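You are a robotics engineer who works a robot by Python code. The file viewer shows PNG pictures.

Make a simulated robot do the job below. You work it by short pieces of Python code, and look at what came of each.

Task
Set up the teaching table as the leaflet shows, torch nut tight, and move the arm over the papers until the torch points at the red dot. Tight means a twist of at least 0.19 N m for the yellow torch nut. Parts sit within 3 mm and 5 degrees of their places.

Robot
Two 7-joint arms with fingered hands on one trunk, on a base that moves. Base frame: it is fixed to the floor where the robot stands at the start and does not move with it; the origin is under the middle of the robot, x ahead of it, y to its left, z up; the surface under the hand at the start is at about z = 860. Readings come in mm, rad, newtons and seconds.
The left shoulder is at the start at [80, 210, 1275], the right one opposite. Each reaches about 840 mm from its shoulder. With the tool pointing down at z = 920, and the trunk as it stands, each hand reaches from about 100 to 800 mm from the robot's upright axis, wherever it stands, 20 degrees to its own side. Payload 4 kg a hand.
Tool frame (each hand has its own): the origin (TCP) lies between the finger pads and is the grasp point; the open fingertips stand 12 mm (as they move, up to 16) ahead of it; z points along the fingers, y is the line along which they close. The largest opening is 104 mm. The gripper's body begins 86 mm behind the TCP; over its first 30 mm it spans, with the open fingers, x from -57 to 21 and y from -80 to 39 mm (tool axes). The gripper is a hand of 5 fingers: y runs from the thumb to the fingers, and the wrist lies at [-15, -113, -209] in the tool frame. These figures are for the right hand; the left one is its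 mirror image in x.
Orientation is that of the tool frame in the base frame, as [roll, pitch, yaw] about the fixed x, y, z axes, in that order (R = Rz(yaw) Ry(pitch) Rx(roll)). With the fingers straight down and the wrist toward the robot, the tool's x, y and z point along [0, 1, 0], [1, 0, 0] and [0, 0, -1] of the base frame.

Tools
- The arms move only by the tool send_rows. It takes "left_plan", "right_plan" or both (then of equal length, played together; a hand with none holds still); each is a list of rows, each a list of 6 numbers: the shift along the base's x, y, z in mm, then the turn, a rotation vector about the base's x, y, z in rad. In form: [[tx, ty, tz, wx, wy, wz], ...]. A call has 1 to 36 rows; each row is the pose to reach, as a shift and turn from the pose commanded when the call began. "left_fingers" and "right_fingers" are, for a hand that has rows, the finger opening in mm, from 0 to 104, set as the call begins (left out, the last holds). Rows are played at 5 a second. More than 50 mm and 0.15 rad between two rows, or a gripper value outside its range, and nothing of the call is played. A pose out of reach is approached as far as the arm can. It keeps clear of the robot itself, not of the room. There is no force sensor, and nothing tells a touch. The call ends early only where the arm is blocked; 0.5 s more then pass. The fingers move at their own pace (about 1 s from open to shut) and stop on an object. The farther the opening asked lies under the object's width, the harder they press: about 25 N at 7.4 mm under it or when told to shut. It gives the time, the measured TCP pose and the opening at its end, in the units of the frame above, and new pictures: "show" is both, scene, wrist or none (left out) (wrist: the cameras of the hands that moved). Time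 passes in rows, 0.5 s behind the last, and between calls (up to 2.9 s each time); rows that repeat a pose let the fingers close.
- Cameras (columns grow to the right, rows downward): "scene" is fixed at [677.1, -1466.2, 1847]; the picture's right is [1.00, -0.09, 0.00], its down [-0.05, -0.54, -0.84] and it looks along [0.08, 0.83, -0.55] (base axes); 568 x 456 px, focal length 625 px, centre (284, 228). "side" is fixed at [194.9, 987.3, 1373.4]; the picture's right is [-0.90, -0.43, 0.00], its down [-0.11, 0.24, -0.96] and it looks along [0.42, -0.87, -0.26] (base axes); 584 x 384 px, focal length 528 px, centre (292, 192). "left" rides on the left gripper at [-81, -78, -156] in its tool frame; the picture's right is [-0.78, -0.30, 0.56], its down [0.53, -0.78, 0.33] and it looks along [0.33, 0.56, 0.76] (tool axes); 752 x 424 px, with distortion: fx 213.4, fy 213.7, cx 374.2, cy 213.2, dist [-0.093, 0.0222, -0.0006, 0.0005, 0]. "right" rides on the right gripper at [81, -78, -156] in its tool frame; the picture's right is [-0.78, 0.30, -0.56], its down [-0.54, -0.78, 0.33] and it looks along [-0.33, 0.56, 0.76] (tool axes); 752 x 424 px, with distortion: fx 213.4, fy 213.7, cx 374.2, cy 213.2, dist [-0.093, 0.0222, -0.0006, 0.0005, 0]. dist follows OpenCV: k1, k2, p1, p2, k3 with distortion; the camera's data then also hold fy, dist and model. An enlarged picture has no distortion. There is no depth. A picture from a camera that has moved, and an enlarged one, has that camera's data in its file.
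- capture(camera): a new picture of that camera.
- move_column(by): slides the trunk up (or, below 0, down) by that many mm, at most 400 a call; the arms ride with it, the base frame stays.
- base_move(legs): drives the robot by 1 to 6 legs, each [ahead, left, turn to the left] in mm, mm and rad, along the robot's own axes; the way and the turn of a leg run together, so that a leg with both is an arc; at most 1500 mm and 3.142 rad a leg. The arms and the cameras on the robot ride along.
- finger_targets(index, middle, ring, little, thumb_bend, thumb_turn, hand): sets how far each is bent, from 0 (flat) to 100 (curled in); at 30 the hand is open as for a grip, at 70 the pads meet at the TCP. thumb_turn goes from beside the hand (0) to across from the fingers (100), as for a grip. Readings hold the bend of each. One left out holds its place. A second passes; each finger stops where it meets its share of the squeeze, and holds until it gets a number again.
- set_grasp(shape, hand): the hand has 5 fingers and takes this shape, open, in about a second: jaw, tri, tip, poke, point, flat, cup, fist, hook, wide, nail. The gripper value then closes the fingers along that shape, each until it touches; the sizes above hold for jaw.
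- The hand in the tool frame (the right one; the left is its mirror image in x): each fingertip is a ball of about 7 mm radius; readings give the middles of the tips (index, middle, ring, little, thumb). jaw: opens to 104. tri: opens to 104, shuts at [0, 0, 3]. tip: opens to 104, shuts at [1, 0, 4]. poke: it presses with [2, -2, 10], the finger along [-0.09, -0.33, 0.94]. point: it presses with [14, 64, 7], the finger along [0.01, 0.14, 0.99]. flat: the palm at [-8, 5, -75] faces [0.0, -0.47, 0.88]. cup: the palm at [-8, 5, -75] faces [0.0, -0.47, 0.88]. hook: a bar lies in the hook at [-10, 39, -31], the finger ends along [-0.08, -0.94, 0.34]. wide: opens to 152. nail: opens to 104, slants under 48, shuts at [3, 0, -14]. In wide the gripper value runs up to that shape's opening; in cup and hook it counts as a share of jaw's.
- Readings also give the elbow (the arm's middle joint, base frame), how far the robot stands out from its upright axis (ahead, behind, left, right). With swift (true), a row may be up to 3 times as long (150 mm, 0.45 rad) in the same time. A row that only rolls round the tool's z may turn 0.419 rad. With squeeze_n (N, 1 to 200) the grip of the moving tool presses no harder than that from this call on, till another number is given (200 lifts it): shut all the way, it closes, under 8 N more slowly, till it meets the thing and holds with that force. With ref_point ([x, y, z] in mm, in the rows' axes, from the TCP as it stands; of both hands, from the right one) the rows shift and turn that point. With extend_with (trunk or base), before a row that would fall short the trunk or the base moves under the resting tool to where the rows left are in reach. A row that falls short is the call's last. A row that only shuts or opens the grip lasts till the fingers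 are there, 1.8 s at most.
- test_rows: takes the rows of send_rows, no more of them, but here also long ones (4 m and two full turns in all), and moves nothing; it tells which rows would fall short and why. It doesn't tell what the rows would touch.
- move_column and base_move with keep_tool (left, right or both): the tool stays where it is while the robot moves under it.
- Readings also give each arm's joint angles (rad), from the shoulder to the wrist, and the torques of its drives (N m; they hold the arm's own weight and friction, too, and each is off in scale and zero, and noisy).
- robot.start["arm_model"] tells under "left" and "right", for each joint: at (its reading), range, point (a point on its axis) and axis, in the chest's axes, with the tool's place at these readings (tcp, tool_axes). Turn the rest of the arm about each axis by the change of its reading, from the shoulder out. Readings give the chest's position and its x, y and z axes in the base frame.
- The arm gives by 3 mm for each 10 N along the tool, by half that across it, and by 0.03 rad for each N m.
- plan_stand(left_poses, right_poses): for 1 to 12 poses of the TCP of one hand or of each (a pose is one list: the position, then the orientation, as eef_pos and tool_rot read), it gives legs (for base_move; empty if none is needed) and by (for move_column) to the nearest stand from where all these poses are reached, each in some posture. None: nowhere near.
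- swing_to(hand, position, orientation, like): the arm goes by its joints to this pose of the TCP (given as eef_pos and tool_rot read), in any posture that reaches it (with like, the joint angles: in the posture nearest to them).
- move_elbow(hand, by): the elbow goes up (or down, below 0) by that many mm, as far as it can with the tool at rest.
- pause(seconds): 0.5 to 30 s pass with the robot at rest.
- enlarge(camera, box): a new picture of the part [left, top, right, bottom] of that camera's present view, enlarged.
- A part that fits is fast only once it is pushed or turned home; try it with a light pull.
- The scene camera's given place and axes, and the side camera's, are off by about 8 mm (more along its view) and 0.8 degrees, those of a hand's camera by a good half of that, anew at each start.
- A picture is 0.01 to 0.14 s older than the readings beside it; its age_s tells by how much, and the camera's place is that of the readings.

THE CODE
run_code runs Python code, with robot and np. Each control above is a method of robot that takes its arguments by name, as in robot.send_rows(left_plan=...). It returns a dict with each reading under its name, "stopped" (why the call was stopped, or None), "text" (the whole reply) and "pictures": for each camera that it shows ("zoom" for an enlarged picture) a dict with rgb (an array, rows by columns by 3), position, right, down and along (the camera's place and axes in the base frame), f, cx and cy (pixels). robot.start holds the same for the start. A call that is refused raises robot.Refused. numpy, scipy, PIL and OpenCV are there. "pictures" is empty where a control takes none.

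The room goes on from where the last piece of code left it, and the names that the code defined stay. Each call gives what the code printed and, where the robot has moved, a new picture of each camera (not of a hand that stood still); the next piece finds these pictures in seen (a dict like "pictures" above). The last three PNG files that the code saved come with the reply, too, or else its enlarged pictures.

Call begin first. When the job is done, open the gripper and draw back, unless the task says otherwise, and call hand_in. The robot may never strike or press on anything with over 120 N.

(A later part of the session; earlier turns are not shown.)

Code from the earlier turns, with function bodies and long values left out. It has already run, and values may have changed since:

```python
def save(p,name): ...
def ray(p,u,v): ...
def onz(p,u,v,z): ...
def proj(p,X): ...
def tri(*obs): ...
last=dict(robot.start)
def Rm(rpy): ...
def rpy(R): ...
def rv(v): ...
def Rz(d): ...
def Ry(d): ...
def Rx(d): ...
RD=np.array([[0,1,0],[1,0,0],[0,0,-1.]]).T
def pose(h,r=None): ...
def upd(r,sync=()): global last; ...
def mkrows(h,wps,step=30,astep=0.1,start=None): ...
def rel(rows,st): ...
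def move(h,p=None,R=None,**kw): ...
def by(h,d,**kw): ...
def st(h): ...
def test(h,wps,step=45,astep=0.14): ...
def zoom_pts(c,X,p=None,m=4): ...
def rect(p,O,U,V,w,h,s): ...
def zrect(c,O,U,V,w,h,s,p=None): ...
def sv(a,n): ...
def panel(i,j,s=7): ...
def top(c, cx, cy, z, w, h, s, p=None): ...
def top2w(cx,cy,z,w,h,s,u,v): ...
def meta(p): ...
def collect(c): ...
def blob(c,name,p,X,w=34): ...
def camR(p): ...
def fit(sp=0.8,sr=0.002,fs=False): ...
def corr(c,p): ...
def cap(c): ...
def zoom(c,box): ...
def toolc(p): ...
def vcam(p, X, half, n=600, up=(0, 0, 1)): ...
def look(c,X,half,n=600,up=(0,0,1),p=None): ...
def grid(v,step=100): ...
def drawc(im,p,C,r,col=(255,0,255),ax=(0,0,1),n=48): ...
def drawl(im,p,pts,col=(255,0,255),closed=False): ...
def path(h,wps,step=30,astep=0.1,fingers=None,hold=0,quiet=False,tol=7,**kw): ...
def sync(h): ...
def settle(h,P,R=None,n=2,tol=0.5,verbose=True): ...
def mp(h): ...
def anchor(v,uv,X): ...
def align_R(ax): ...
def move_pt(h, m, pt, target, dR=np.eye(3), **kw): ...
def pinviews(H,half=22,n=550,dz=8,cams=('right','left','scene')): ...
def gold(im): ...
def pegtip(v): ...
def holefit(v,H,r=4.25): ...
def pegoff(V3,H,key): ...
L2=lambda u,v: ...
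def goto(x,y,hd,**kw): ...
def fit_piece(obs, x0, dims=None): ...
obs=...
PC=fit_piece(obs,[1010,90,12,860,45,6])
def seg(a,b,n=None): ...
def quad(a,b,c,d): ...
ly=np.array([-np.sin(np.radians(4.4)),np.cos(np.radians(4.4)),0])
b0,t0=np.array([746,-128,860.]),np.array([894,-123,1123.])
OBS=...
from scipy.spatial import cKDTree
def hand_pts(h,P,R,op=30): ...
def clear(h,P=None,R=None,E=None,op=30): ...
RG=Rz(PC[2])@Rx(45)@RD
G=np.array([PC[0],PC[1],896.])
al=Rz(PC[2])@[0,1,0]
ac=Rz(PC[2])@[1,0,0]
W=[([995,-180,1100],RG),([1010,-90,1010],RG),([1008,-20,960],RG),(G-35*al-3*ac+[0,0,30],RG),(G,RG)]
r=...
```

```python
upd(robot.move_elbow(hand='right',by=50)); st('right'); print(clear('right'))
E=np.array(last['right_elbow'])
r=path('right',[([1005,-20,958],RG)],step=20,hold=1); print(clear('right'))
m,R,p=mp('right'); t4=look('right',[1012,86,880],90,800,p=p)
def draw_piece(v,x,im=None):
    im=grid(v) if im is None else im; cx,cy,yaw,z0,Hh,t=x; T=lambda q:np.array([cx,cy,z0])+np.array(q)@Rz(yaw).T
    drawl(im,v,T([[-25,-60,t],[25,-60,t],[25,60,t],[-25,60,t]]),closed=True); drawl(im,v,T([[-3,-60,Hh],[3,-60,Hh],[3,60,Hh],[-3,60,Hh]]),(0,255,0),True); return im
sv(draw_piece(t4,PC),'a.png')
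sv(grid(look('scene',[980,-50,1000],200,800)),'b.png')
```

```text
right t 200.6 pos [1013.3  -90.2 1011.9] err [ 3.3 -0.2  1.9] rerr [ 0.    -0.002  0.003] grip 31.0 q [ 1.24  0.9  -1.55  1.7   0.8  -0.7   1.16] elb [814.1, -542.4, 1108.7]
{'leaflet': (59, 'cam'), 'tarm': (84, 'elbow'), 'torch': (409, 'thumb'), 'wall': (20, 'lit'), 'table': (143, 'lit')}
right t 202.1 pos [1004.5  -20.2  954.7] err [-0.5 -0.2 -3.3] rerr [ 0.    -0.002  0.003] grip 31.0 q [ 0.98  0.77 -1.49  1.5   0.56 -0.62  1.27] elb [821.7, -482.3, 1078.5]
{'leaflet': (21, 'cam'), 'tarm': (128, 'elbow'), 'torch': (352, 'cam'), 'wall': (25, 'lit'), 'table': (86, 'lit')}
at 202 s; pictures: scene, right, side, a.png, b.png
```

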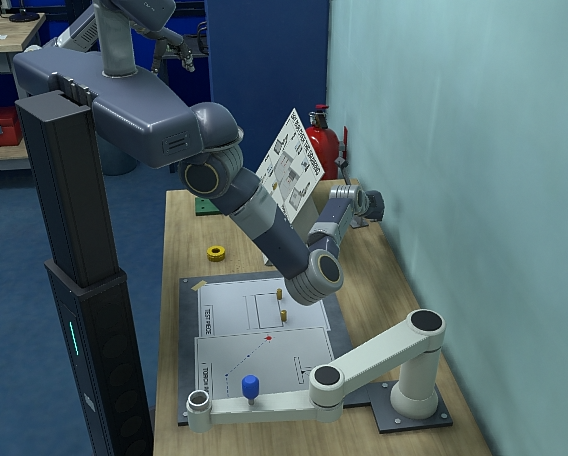

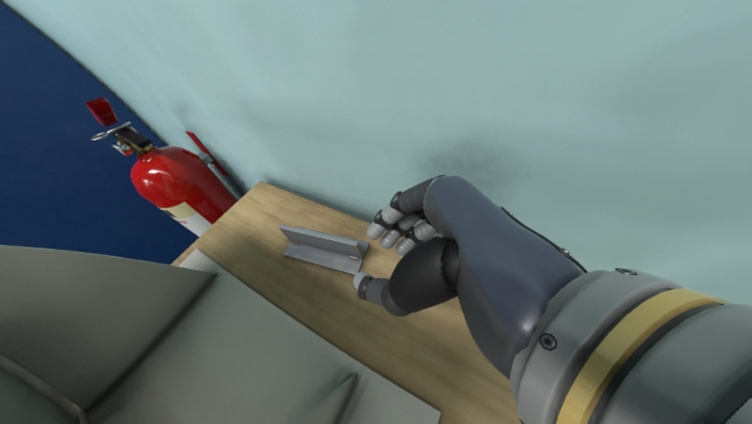

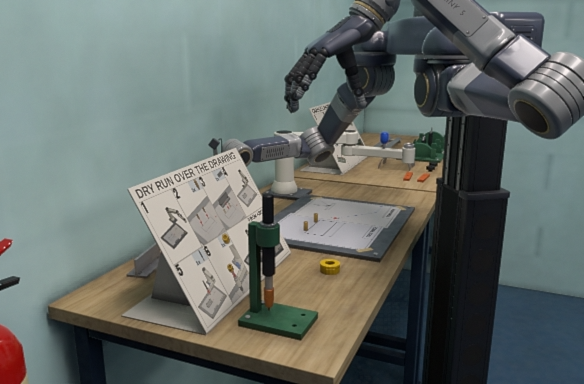

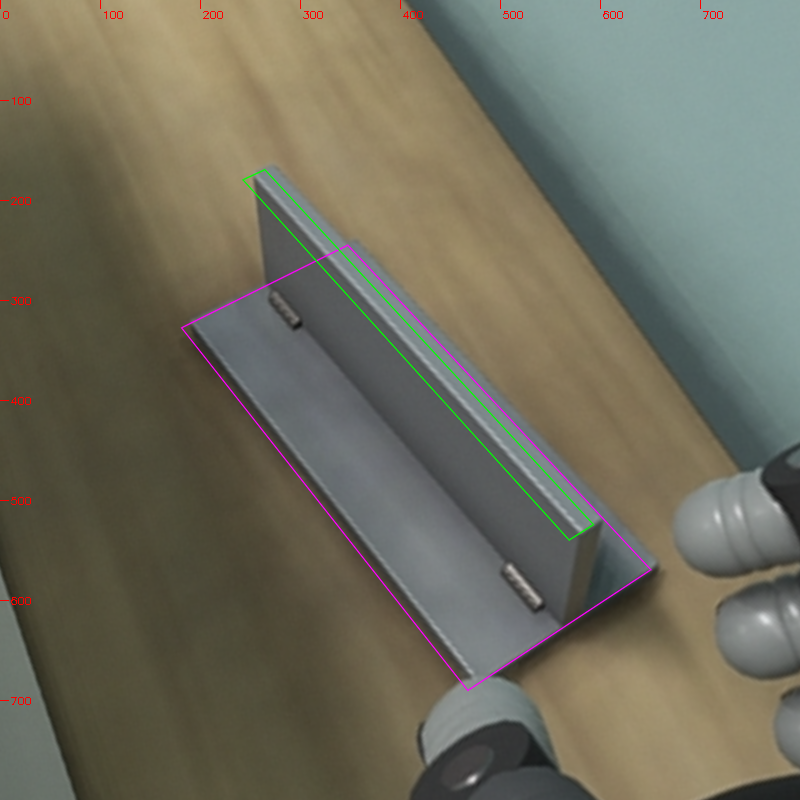

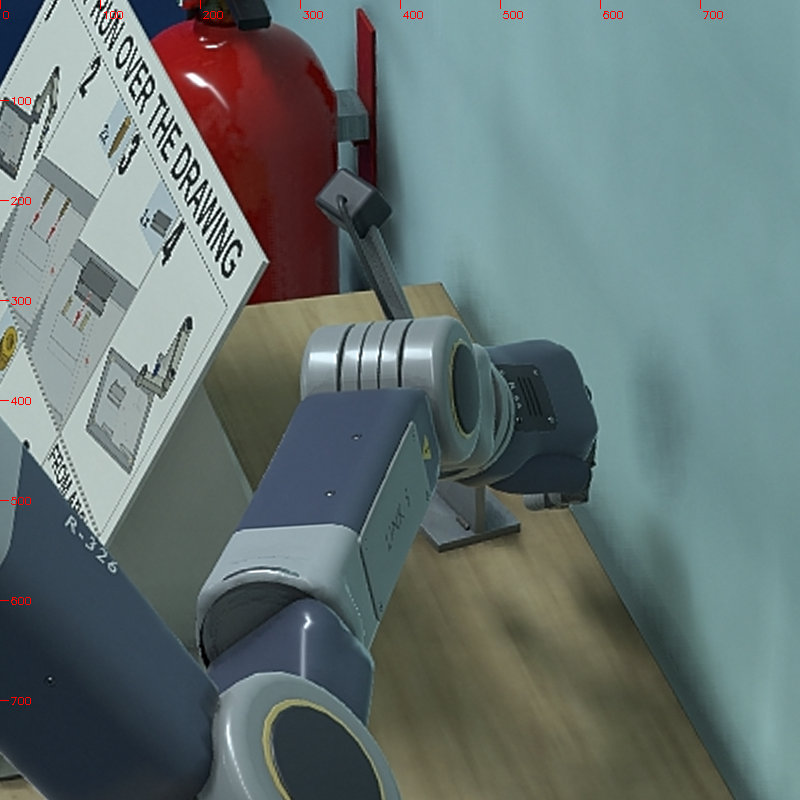

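```python
o4=[(t4,(-1,1,'b'),(191,322)),(t4,(1,1,'b'),(356,240)),(t4,(-1,-1,'b'),(476,681)),(t4,(1,-1,'b'),(657,563)),(t4,(-1,1,'w'),(254,177)),(t4,(1,1,'w'),(275,167)),(t4,(-1,-1,'w'),(580,532)),(t4,(1,-1,'w'),(602,518))]
PC2=fit_piece(o4,PC); PC3=fit_piece(obs+o4*2,PC)
PCn=PC2.copy()
G=np.array([PC3[0]+0.7,PC3[1],897.]); RG=Rz(PC3[2])@Rx(45)@RD; al=Rz(PC3[2])@[0,1,0]; ac=Rz(PC3[2])@[1,0,0]
W=[(G-55*al-14*ac+[0,0,44],RG),(G-18*al-3*ac+[0,0,28],RG),(G-3*al+[0,0,8],RG)]
for P,R in W: print(P,clear('right',np.array(P),R,np.array([830,-400,1060])))
for w in W[:2]:
    r=path('right',[w],step=12); print(clear('right'))
m,R,p=mp('right'); t5=look('right',G,90,800,p=p); sv(draw_piece(t5,PC3),'a.png')
sv(grid(look('scene',[980,-50,1000],200,800)),'b.png')
```

```text
[1015.239   88.015   14.078  856.575   43.89     6.   ] 0.16700703744768097
[1014.055   87.661   14.085  856.542   44.152    6.   ] 0.8905554837092536
[1014.56    30.908  941.   ] {'leaflet': (20, 'wrist'), 'tarm': (194, 'elbow'), 'torch': (327, 'cam'), 'wall': (12, 'lit'), 'table': (72, 'lit')}
[1016.225   69.472  925.   ] {'leaflet': (25, 'fore'), 'tarm': (194, 'elbow'), 'torch': (308, 'cam'), 'wall': (9, 'lit'), 'table': (56, 'lit')}
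[1015.485   84.751  905.   ] {'leaflet': (28, 'fore'), 'tarm': (194, 'elbow'), 'torch': (300, 'cam'), 'wall': (9, 'lit'), 'table': (36, 'lit')}
right t 204.1 pos [1014.9   32.3  939.7] err [ 0.3  1.4 -1.3] rerr [ 0.    -0.002  0.005] grip 31.0 q [ 0.74  0.79 -1.37  1.3   0.52 -0.56  1.34] elb [833.7, -433.1, 1080.3]
{'leaflet': (21, 'wrist'), 'tarm': (164, 'elbow'), 'torch': (327, 'cam'), 'wall': (12, 'lit'), 'table': (71, 'lit')}
right t 205.5 pos [1016.5   71.2  923.4] err [ 0.3  1.7 -1.6] rerr [ 0.    -0.002  0.005] grip 31.0 q [ 0.56  0.81 -1.31  1.14  0.47 -0.51  1.41] elb [841.9, -396.7, 1083.2]
{'leaflet': (25, 'fore'), 'tarm': (192, 'elbow'), 'torch': (307, 'cam'), 'wall': (8, 'lit'), 'table': (55, 'lit')}
at 206 s; pictures: scene, right, side, a.png, b.png
```

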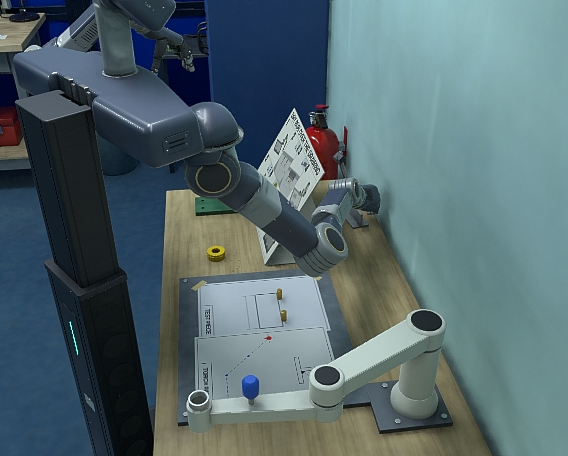

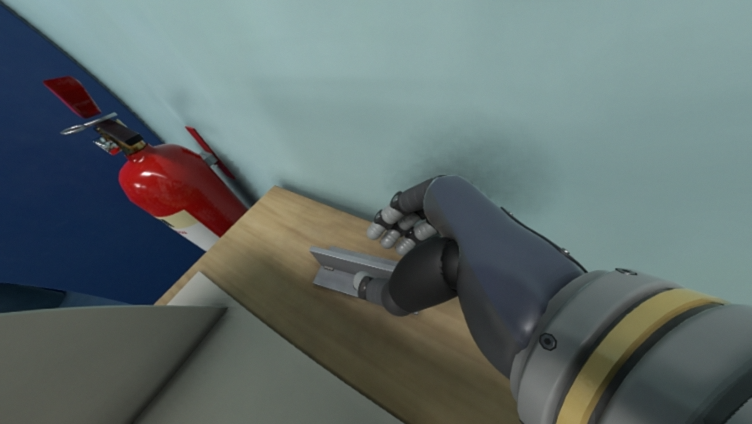

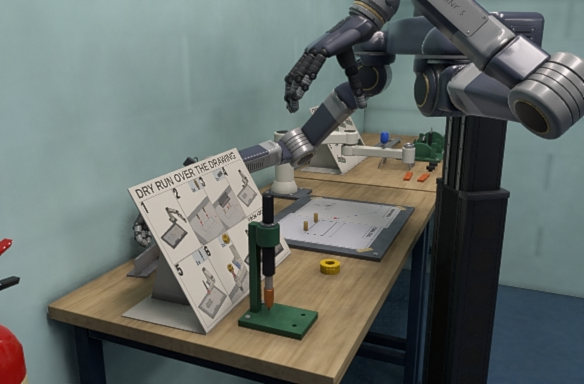

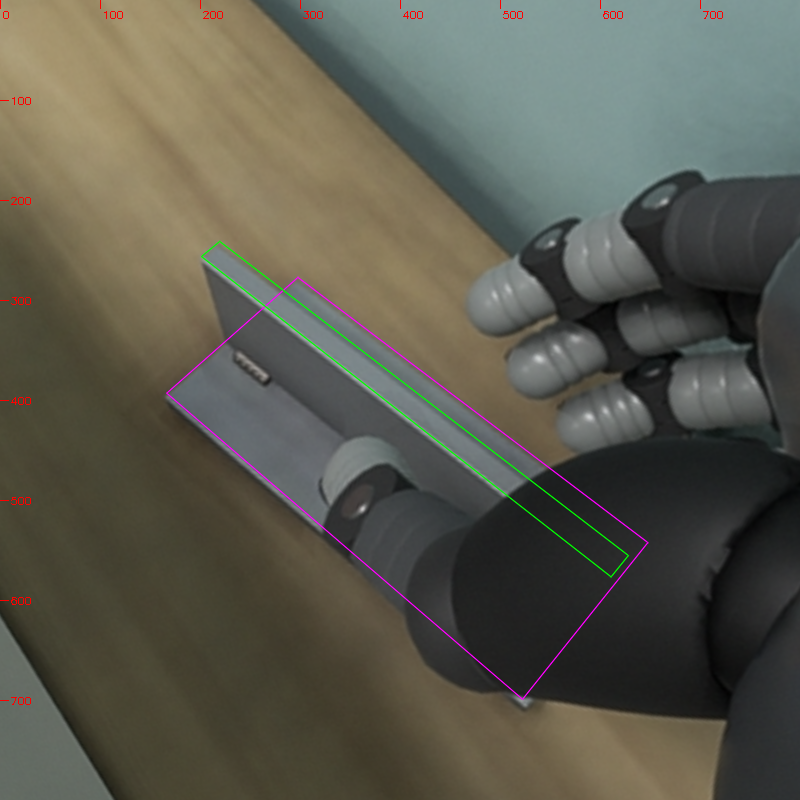

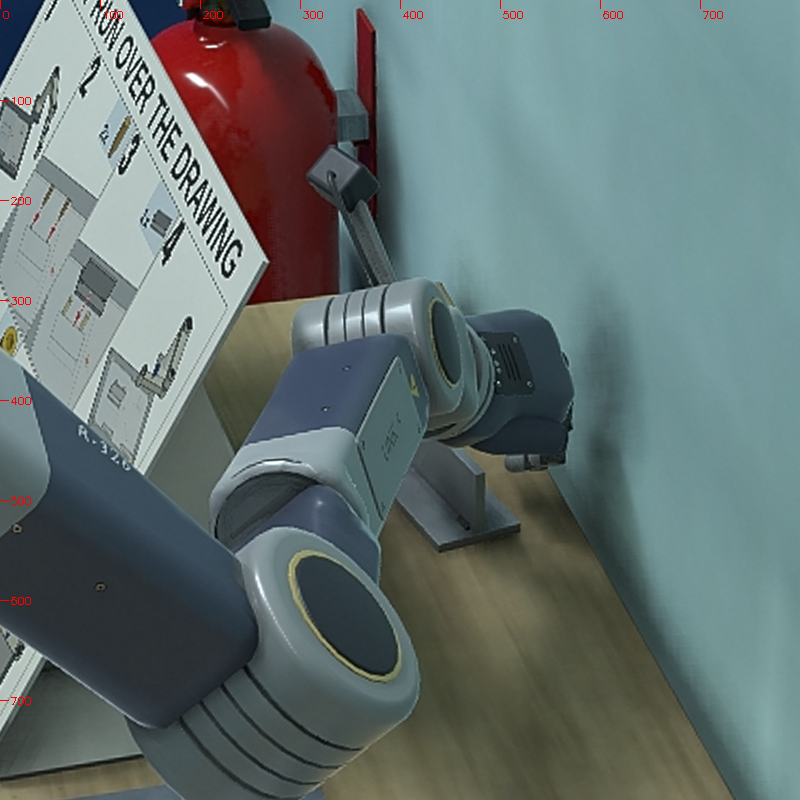

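```python
G=np.array([PC3[0],PC3[1]-1,896.])
r=path('right',[(G+[-0.3,-1.7,0],RG)],step=8,hold=1); print(clear('right'))
m,R,p=mp('right'); print(m,[np.round(m+R@t,1) for t in last['right_fingertips']])
t5=look('right',G,70,700,p=p); sv(draw_piece(t5,PC3),'a.png')
sv(np.hstack([look('scene',G+[15,0,0],70,600)['rgb'],look('side',G,70,600)['rgb']]),'b.png')
```

```text
right t 206.8 pos [1014.7   86.1  895.7] err [ 0.9  1.1 -0.3] rerr [ 0.    -0.002  0.007] grip 31.0 q [ 0.46  0.79 -1.27  1.01  0.43 -0.43  1.43] elb [836.3, -374.9, 1079.6]
{'leaflet': (29, 'fore'), 'tarm': (213, 'elbow'), 'torch': (299, 'cam'), 'wall': (9, 'lit'), 'table': (27, 'lit')}
[1013.929   85.751  896.067] [array([1033.5,   98. ,  897.9]), array([1036.1,   86.1,  885.1]), array([1040.8,   72.2,  876.6]), array([1047.1,   54. ,  873.9]), array([991.4,  82.1, 893.2])]
at 207 s; pictures: scene, right, side, a.png, b.png
```

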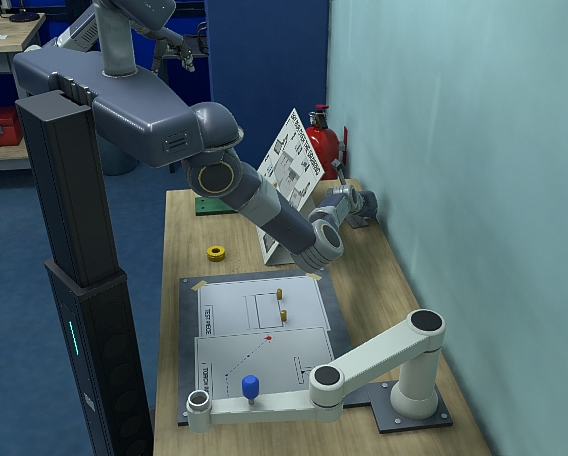

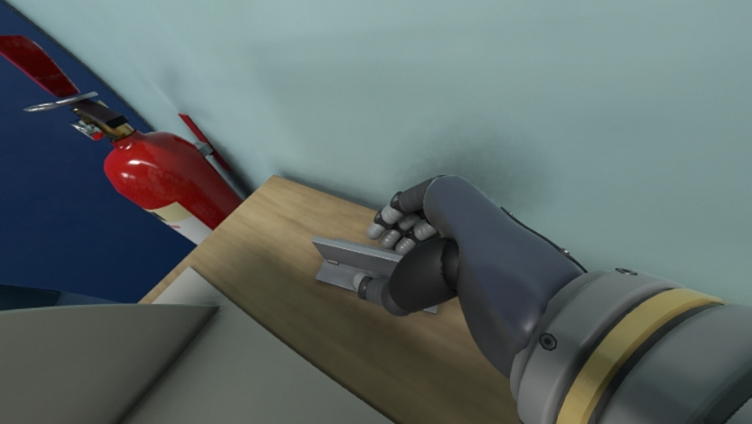

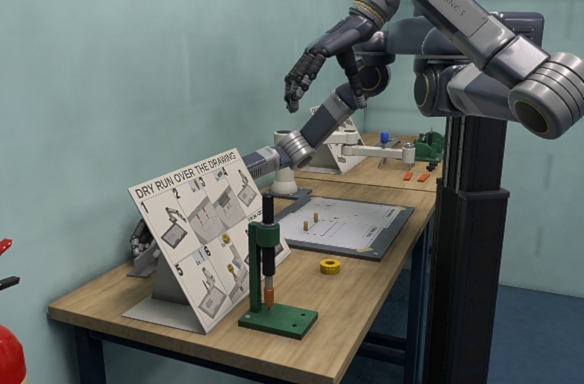

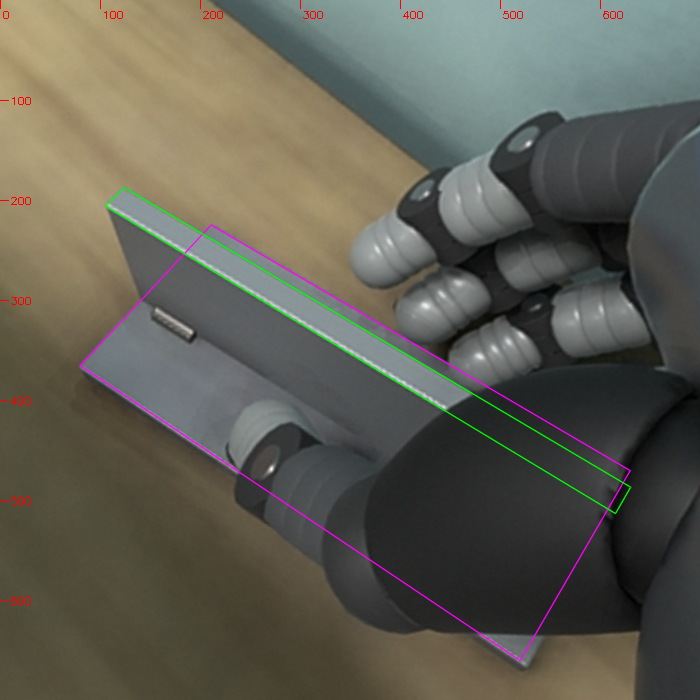

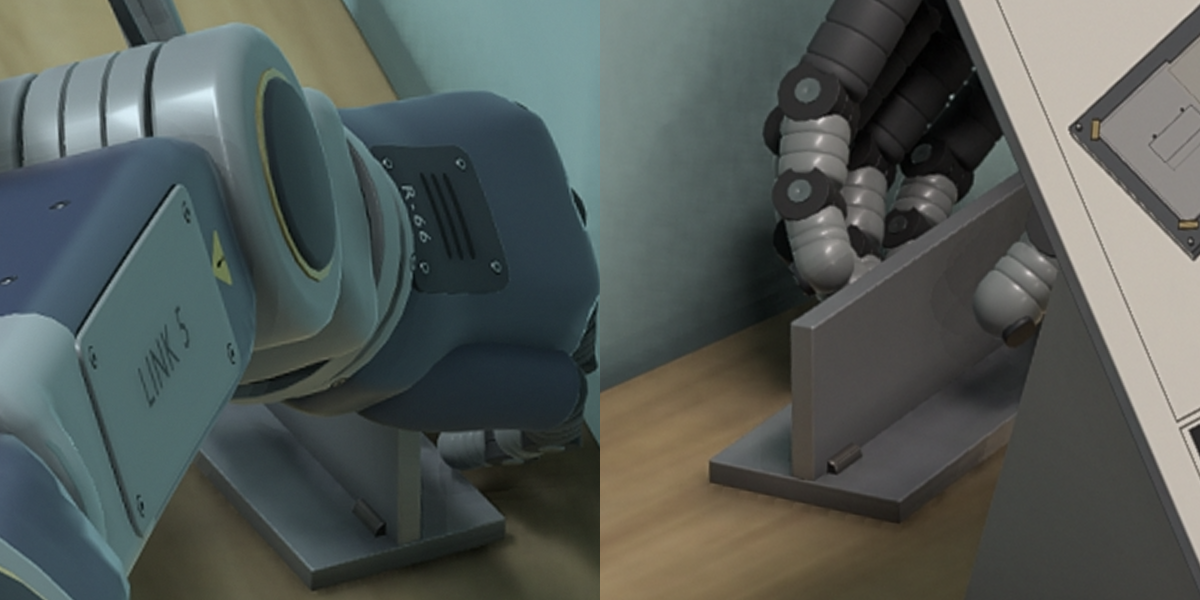

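```python
by('right',[0,0,-2.5],hold=1)
by('right',[0,0,0],fingers=0,hold=4,squeeze_n=30)
m,R,p=mp('right'); print(last['right_fingertips'],[np.round(m+R@t,1) for t in last['right_fingertips']])
t5=look('right',G,70,700,p=p); sv(draw_piece(t5,PC3),'a.png')
sv(np.hstack([look('scene',G+[15,0,0],70,600)['rgb'],look('side',G,70,600)['rgb']]),'b.png')
```

```text
right t 207.3 pos [1014.5   86.1  893.8] err [0.7 1.1 0.3] rerr [ 0.001 -0.004  0.004] grip 31.0 q [ 0.46  0.79 -1.27  1.01  0.42 -0.42  1.43] elb [837.2, -376.6, 1079.1]
right t 209.7 pos [1013.5   87.1  892.9] err [-0.3  2.1 -0.6] rerr [ 0.001 -0.006  0.008] grip 1.0 q [ 0.46  0.79 -1.27  1.    0.43 -0.42  1.42] elb [839.1, -378.1, 1076.0]
[[0.9, 6.1, 2.9], [-9.8, 7.1, 2.4], [-26.9, 6.3, -0.1], [-43.0, 22.2, -12.1], [0.2, -8.9, 2.6]] [array([1018.5,   90.6,  892.6]), array([1021.5,   83.1,  885.4]), array([1024.3,   69.5,  875.1]), array([1044.7,   54.3,  872.4]), array([1004.2,   86.1,  892.3])]
at 210 s; pictures: scene, right, side, a.png, b.png
```

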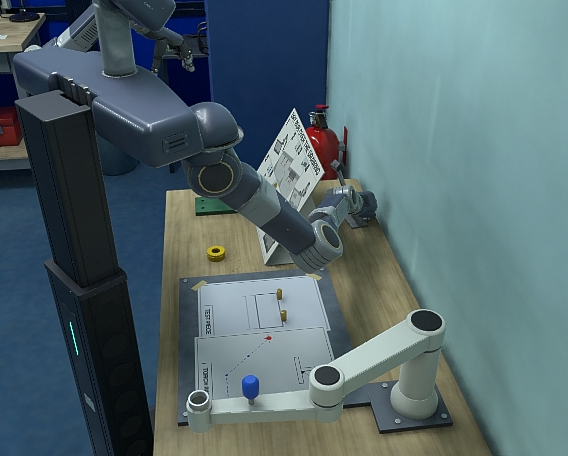

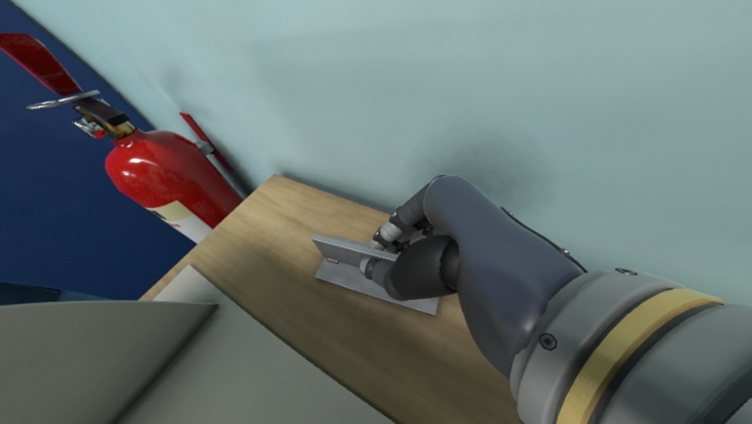

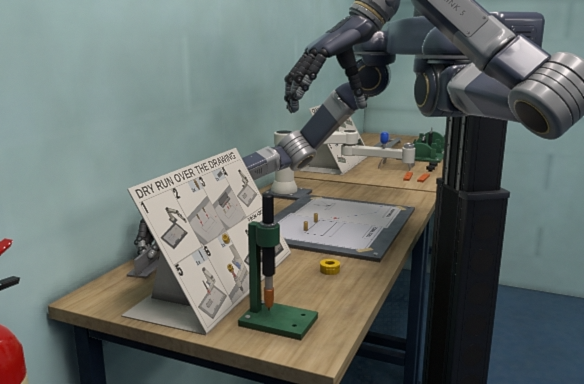

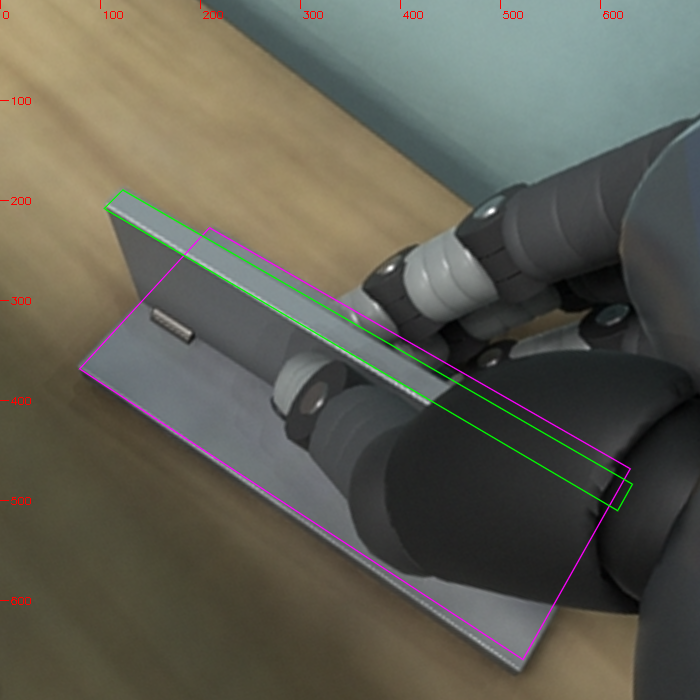

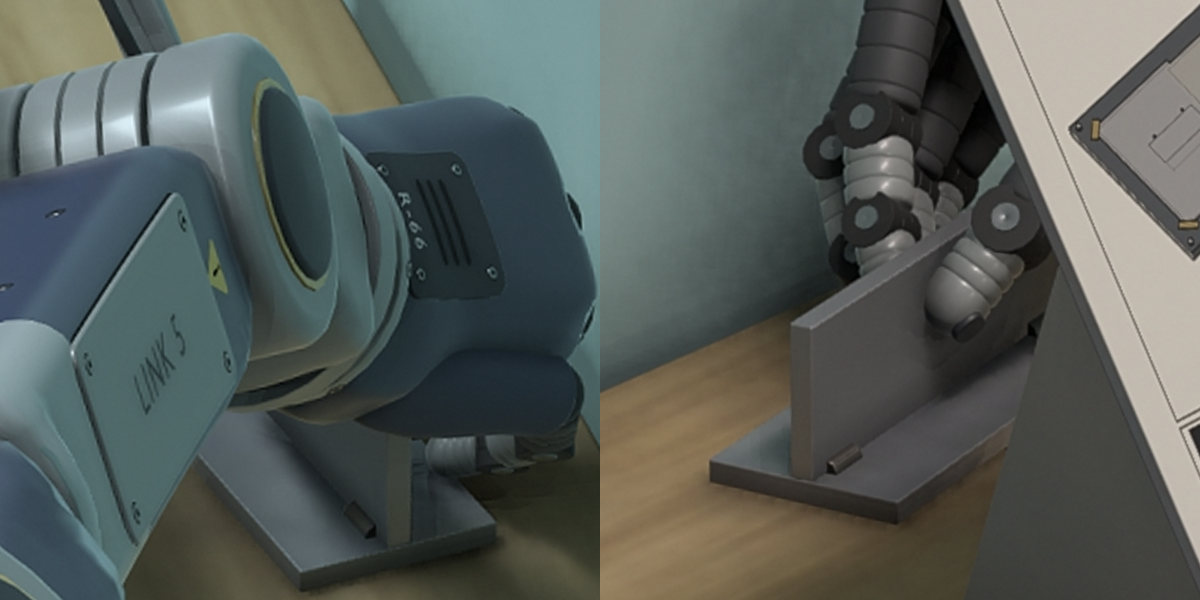

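```python
by('right',[-2,-2,15],step=4,hold=2); print(clear('right'))
m,R,p=mp('right'); print(last['right_fingertips'])
t5=look('right',m,80,700,p=p); x=PC3.copy(); x[:2]+=[-2,-2]; x[3]+=15; sv(draw_piece(t5,x),'a.png')
sv(np.hstack([look('scene',m+[15,0,0],70,600)['rgb'],look('side',m,70,600)['rgb']]),'b.png')
```

```text
right t 211.4 pos [1010.9   82.9  906.9] err [-0.9 -0.1 -1.6] rerr [-0.002  0.001  0.002] grip 0.4 q [ 0.5   0.8  -1.29  1.07  0.42 -0.47  1.44] elb [841.7, -381.9, 1080.8]
{'leaflet': (23, 'fore'), 'tarm': (205, 'elbow'), 'torch': (297, 'cam'), 'wall': (13, 'lit'), 'table': (38, 'lit')}
[[6.6, 6.2, 3.9], [-10.7, 6.8, 2.9], [-28.4, 4.7, -0.1], [-43.3, 15.6, -13.1], [1.0, -8.9, 3.1]]
at 211 s; pictures: scene, right, side, a.png, b.png
```

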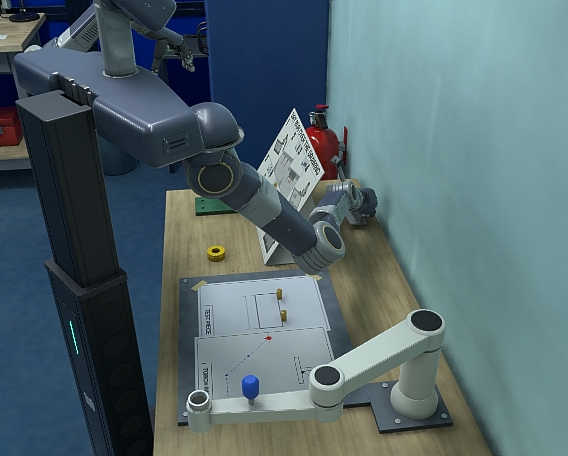

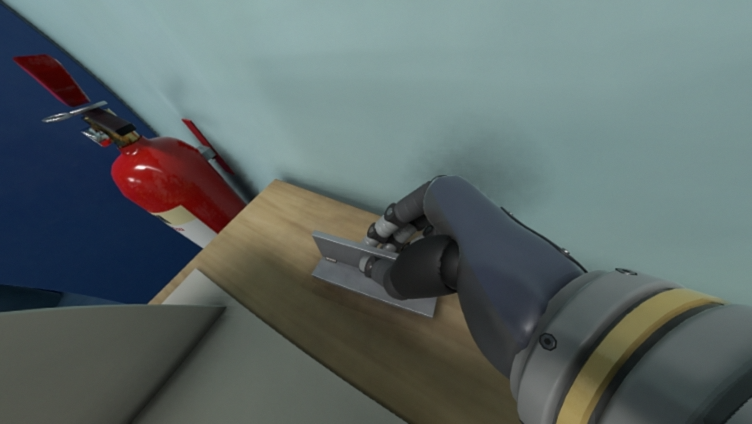

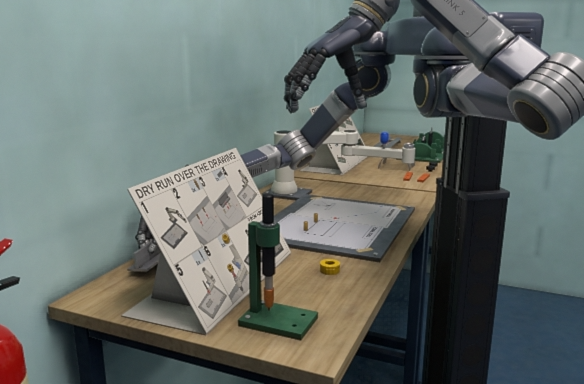

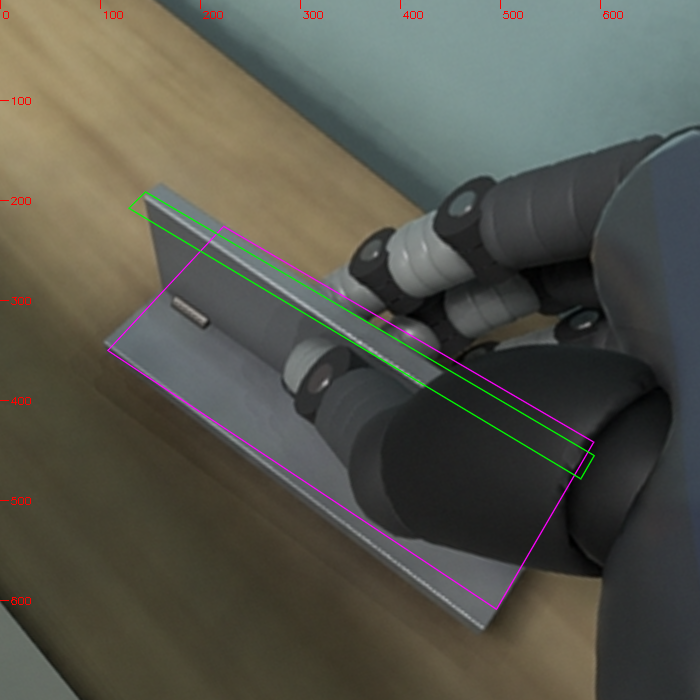

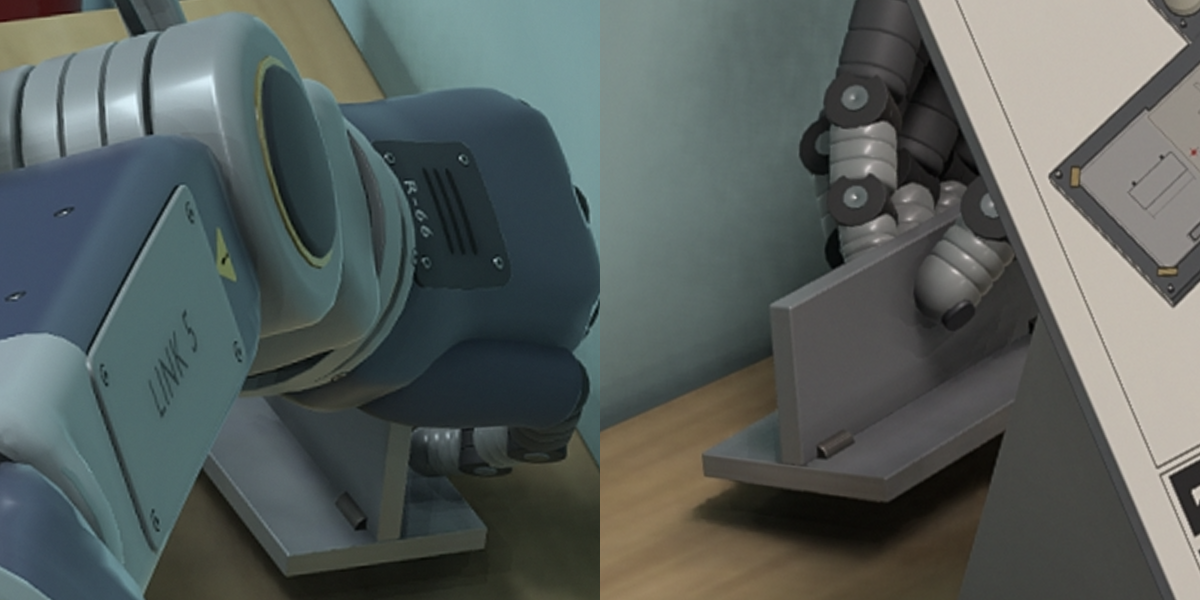

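```python
for P in ([1010,40,918],[1008,-20,930],[1000,-90,935],[990,-160,935]):
    r=move('right',P,RG,step=14); c=clear('right'); print(c,last['right_fingertips'])
    if r['bad'] or min(v[0] for k,v in c.items() if k not in('wall','table'))<15: break
m,R,p=mp('right')
sv(np.hstack([look('right',m,80,600,p=p)['rgb'],look('scene',m+[15,0,0],90,600)['rgb']]),'b.png')
```

```text
right t 212.7 pos [1010.9   39.9  917. ] err [ 0.9 -0.1 -1. ] rerr [-0.001  0.    -0.   ] grip 0.4 q [ 0.7   0.75 -1.37  1.24  0.46 -0.51  1.37] elb [829.3, -425.2, 1075.2]
{'leaflet': (26, 'wrist'), 'tarm': (173, 'elbow'), 'torch': (319, 'cam'), 'wall': (16, 'lit'), 'table': (48, 'lit')} [[3.9, 7.9, 3.3], [-10.7, 6.8, 2.9], [-28.4, 4.7, -0.1], [-43.3, 15.6, -13.1], [-1.2, -8.4, 3.1]]
right t 214.2 pos [1007.3  -19.4  929.2] err [-0.7  0.6 -0.8] rerr [-0.001  0.    -0.   ] grip 0.4 q [ 0.97  0.74 -1.51  1.43  0.56 -0.55  1.25] elb [814.8, -478.3, 1072.5]
{'leaflet': (30, 'cam'), 'tarm': (134, 'elbow'), 'torch': (352, 'cam'), 'wall': (22, 'lit'), 'table': (61, 'lit')} [[3.9, 7.9, 3.3], [-10.7, 6.8, 2.9], [-28.4, 4.7, -0.1], [-43.3, 15.6, -13.1], [-1.2, -8.4, 3.1]]
right t 215.9 pos [999.2 -89.2 933.6] err [-0.8  0.8 -1.4] rerr [-0.001  0.    -0.   ] grip 0.1 q [ 1.3   0.78 -1.7   1.59  0.7  -0.52  1.12] elb [788.6, -540.1, 1079.9]
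{'leaflet': (31, 'cam'), 'tarm': (95, 'elbow'), 'torch': (396, 'cam'), 'wall': (34, 'lit'), 'table': (65, 'lit')} [[6.5, 6.8, 4.0], [-12.2, 7.4, 3.1], [-27.7, 5.6, 1.4], [-43.3, 15.6, -13.1], [-1.2, -8.4, 3.1]]
right t 218.2 pos [ 989.  -159.2  935.8] err [-1.   0.8  0.8] rerr [-0.003  0.003  0.   ] grip 0.0 q [ 1.56  0.92 -1.91  1.7   0.89 -0.41  1.  ] elb [767.4, -598.9, 1116.8]
{'leaflet': (84, 'cam'), 'tarm': (62, 'elbow'), 'torch': (440, 'thumb'), 'wall': (48, 'lit'), 'table': (67, 'lit')} [[6.5, 6.8, 4.0], [-12.2, 7.4, 3.1], [-27.6, 5.9, 1.1], [-43.3, 15.6, -13.1], [-1.2, -8.4, 3.1]]
at 218 s; pictures: scene, right, side, b.png
```

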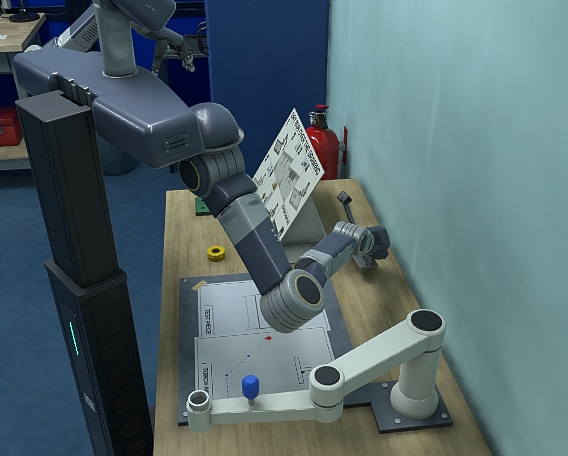

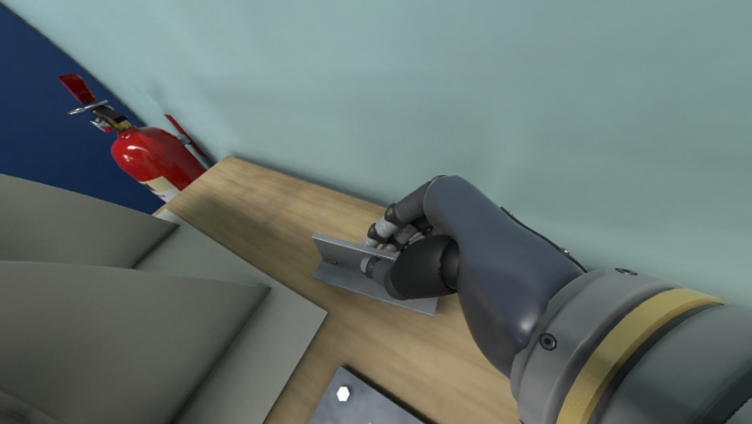

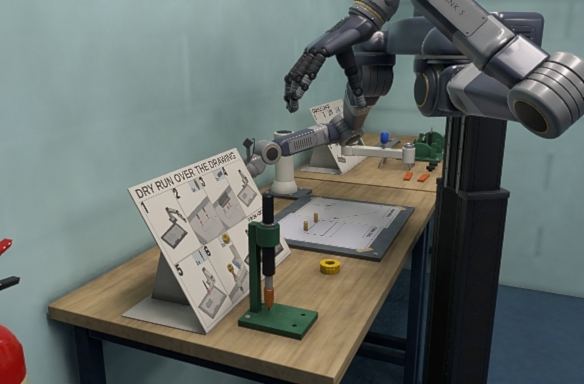

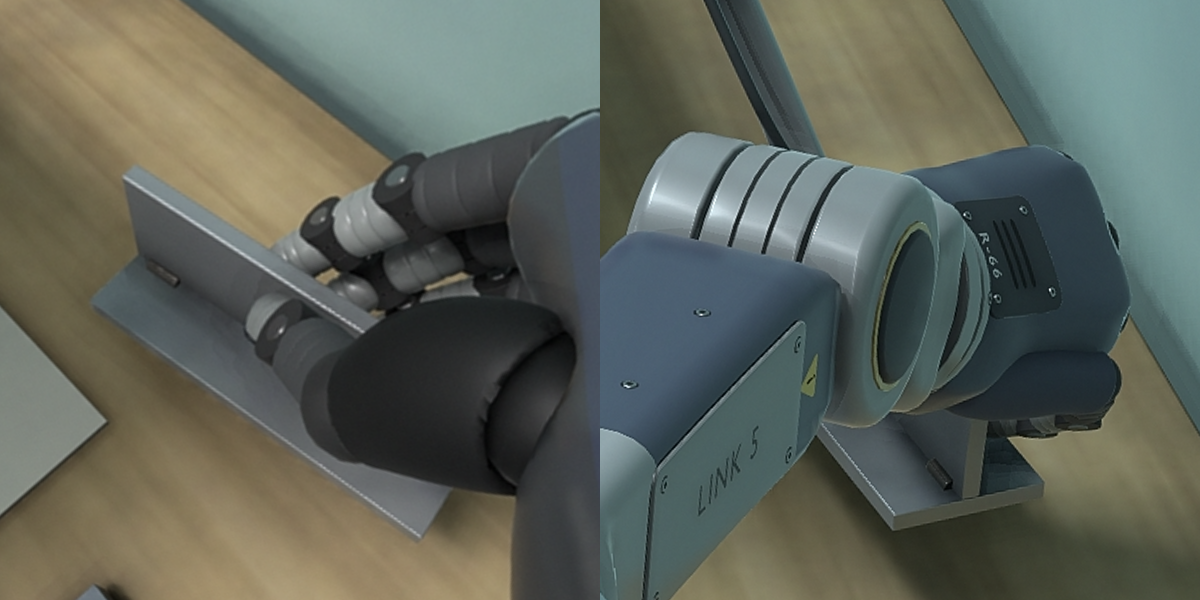

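```python
upd(robot.move_elbow(hand='right',by=60)); print(clear('right'))
RG2=Rz(5)@Ry(-2)@Rx(45)@RD
r=move('right',[992,-240,915],RG2,step=16,hold=1); print(clear('right'))
m,R,p=mp('right'); t6=look('right',m,80,700,p=p); t7=look('scene',m+[15,0,-20],90,700)
sv(np.hstack([grid(t6),grid(t7)]),'b.png')
```

```text
{'leaflet': (84, 'cam'), 'tarm': (66, 'elbow'), 'torch': (441, 'thumb'), 'wall': (47, 'lit'), 'table': (67, 'lit')}
right t 221.0 pos [ 992.2 -240.   911.7] err [ 0.2  0.  -3.3] rerr [-0.005  0.001 -0.   ] grip 0.1 q [ 1.78  1.04 -2.15  1.74  0.48 -0.2   1.46] elb [727.4, -644.4, 1150.2]
{'leaflet': (151, 'cam'), 'tarm': (39, 'elbow'), 'torch': (496, 'cam'), 'wall': (55, 'idx'), 'table': (45, 'lit')}
at 221 s; pictures: scene, right, side, b.png
```

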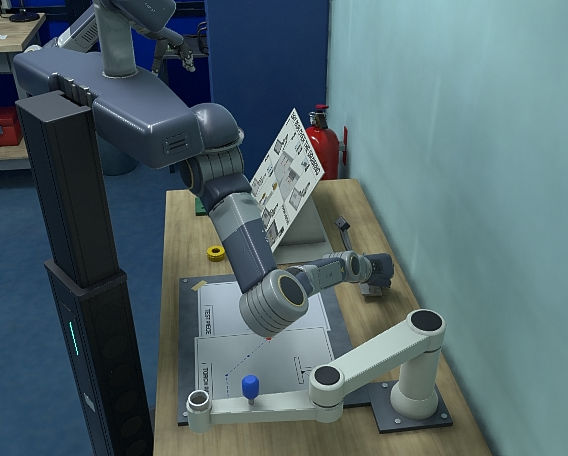

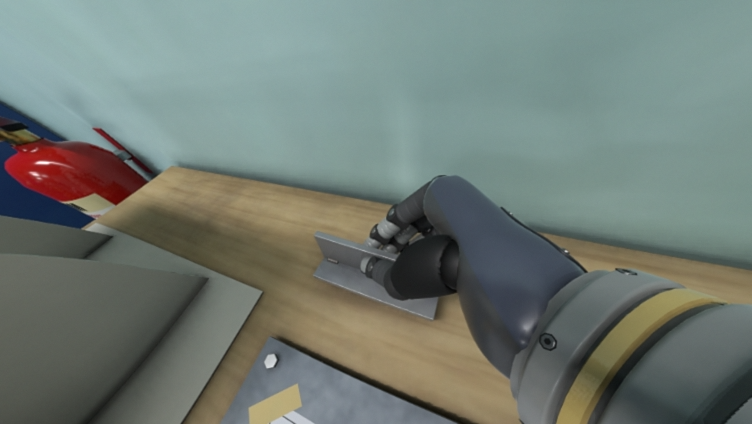

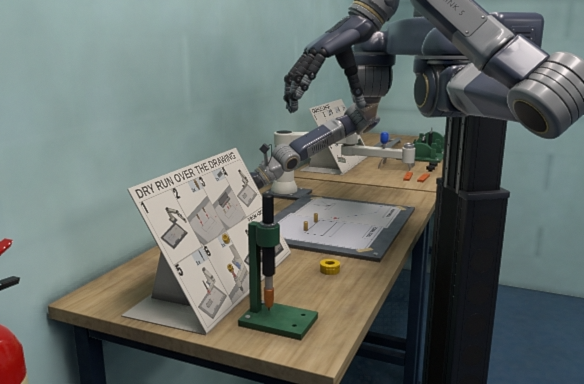

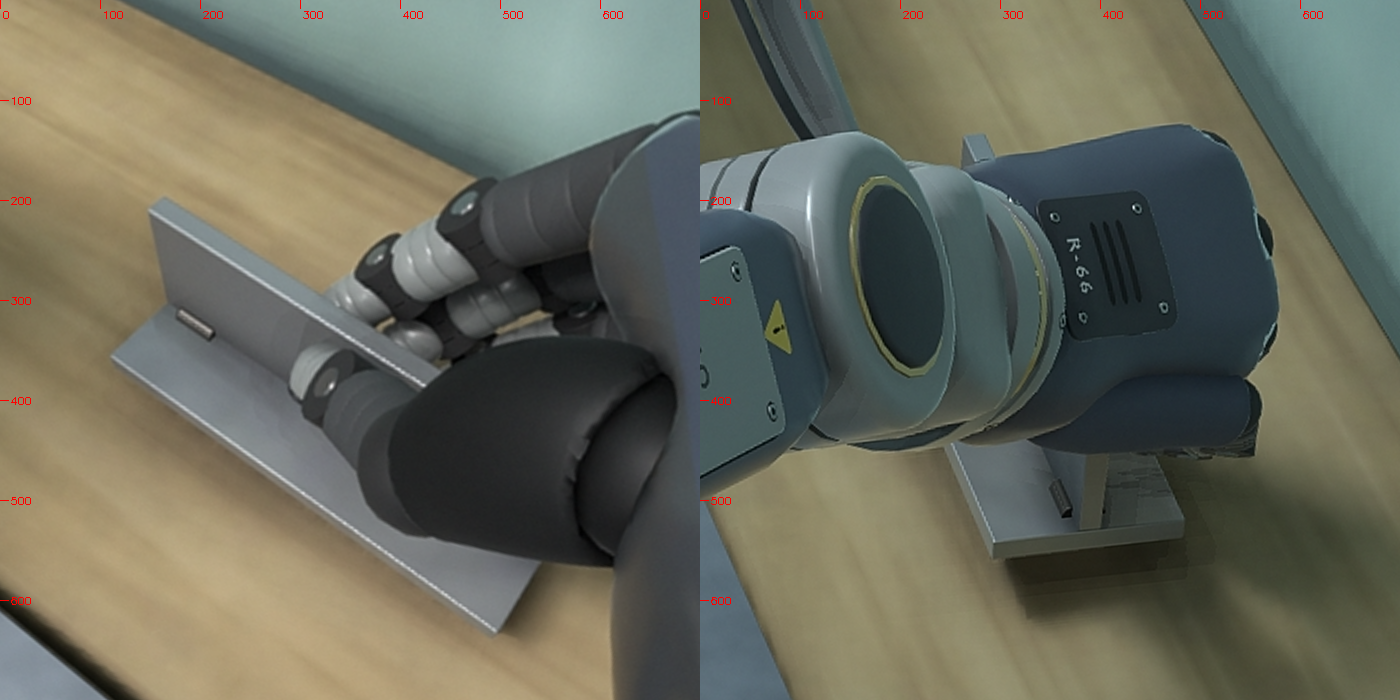

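```python
r=move('right',[992,-240,895.5],RG2,step=4,hold=2); print(clear('right'))
m,R,p=mp('right'); a=look('scene',m+[15,0,-20],90,600)['rgb']
by('right',[0,0,0],fingers=30,hold=3)
m,R,p=mp('right'); t6=look('right',m,80,600,p=p); t7=look('scene',m+[15,0,-20],90,600)
sv(np.hstack([a,grid(t6),grid(t7)]),'b.png')
```

```text
right t 222.4 pos [ 991.2 -239.5  896.2] err [-0.8  0.5  0.7] rerr [-0.003  0.001  0.   ] grip 0.2 q [ 1.78  1.   -2.17  1.69  0.46 -0.17  1.44] elb [727.7, -637.3, 1140.2]
{'leaflet': (152, 'cam'), 'tarm': (40, 'elbow'), 'torch': (496, 'cam'), 'wall': (56, 'idx'), 'table': (29, 'lit')}
right t 224.4 pos [ 991.8 -241.1  895.6] err [-0.2 -1.1  0.1] rerr [-0.004  0.    -0.   ] grip 31.2 q [ 1.78  1.   -2.17  1.69  0.46 -0.17  1.44] elb [727.7, -637.3, 1140.2]
at 224 s; pictures: scene, right, side, b.png
```

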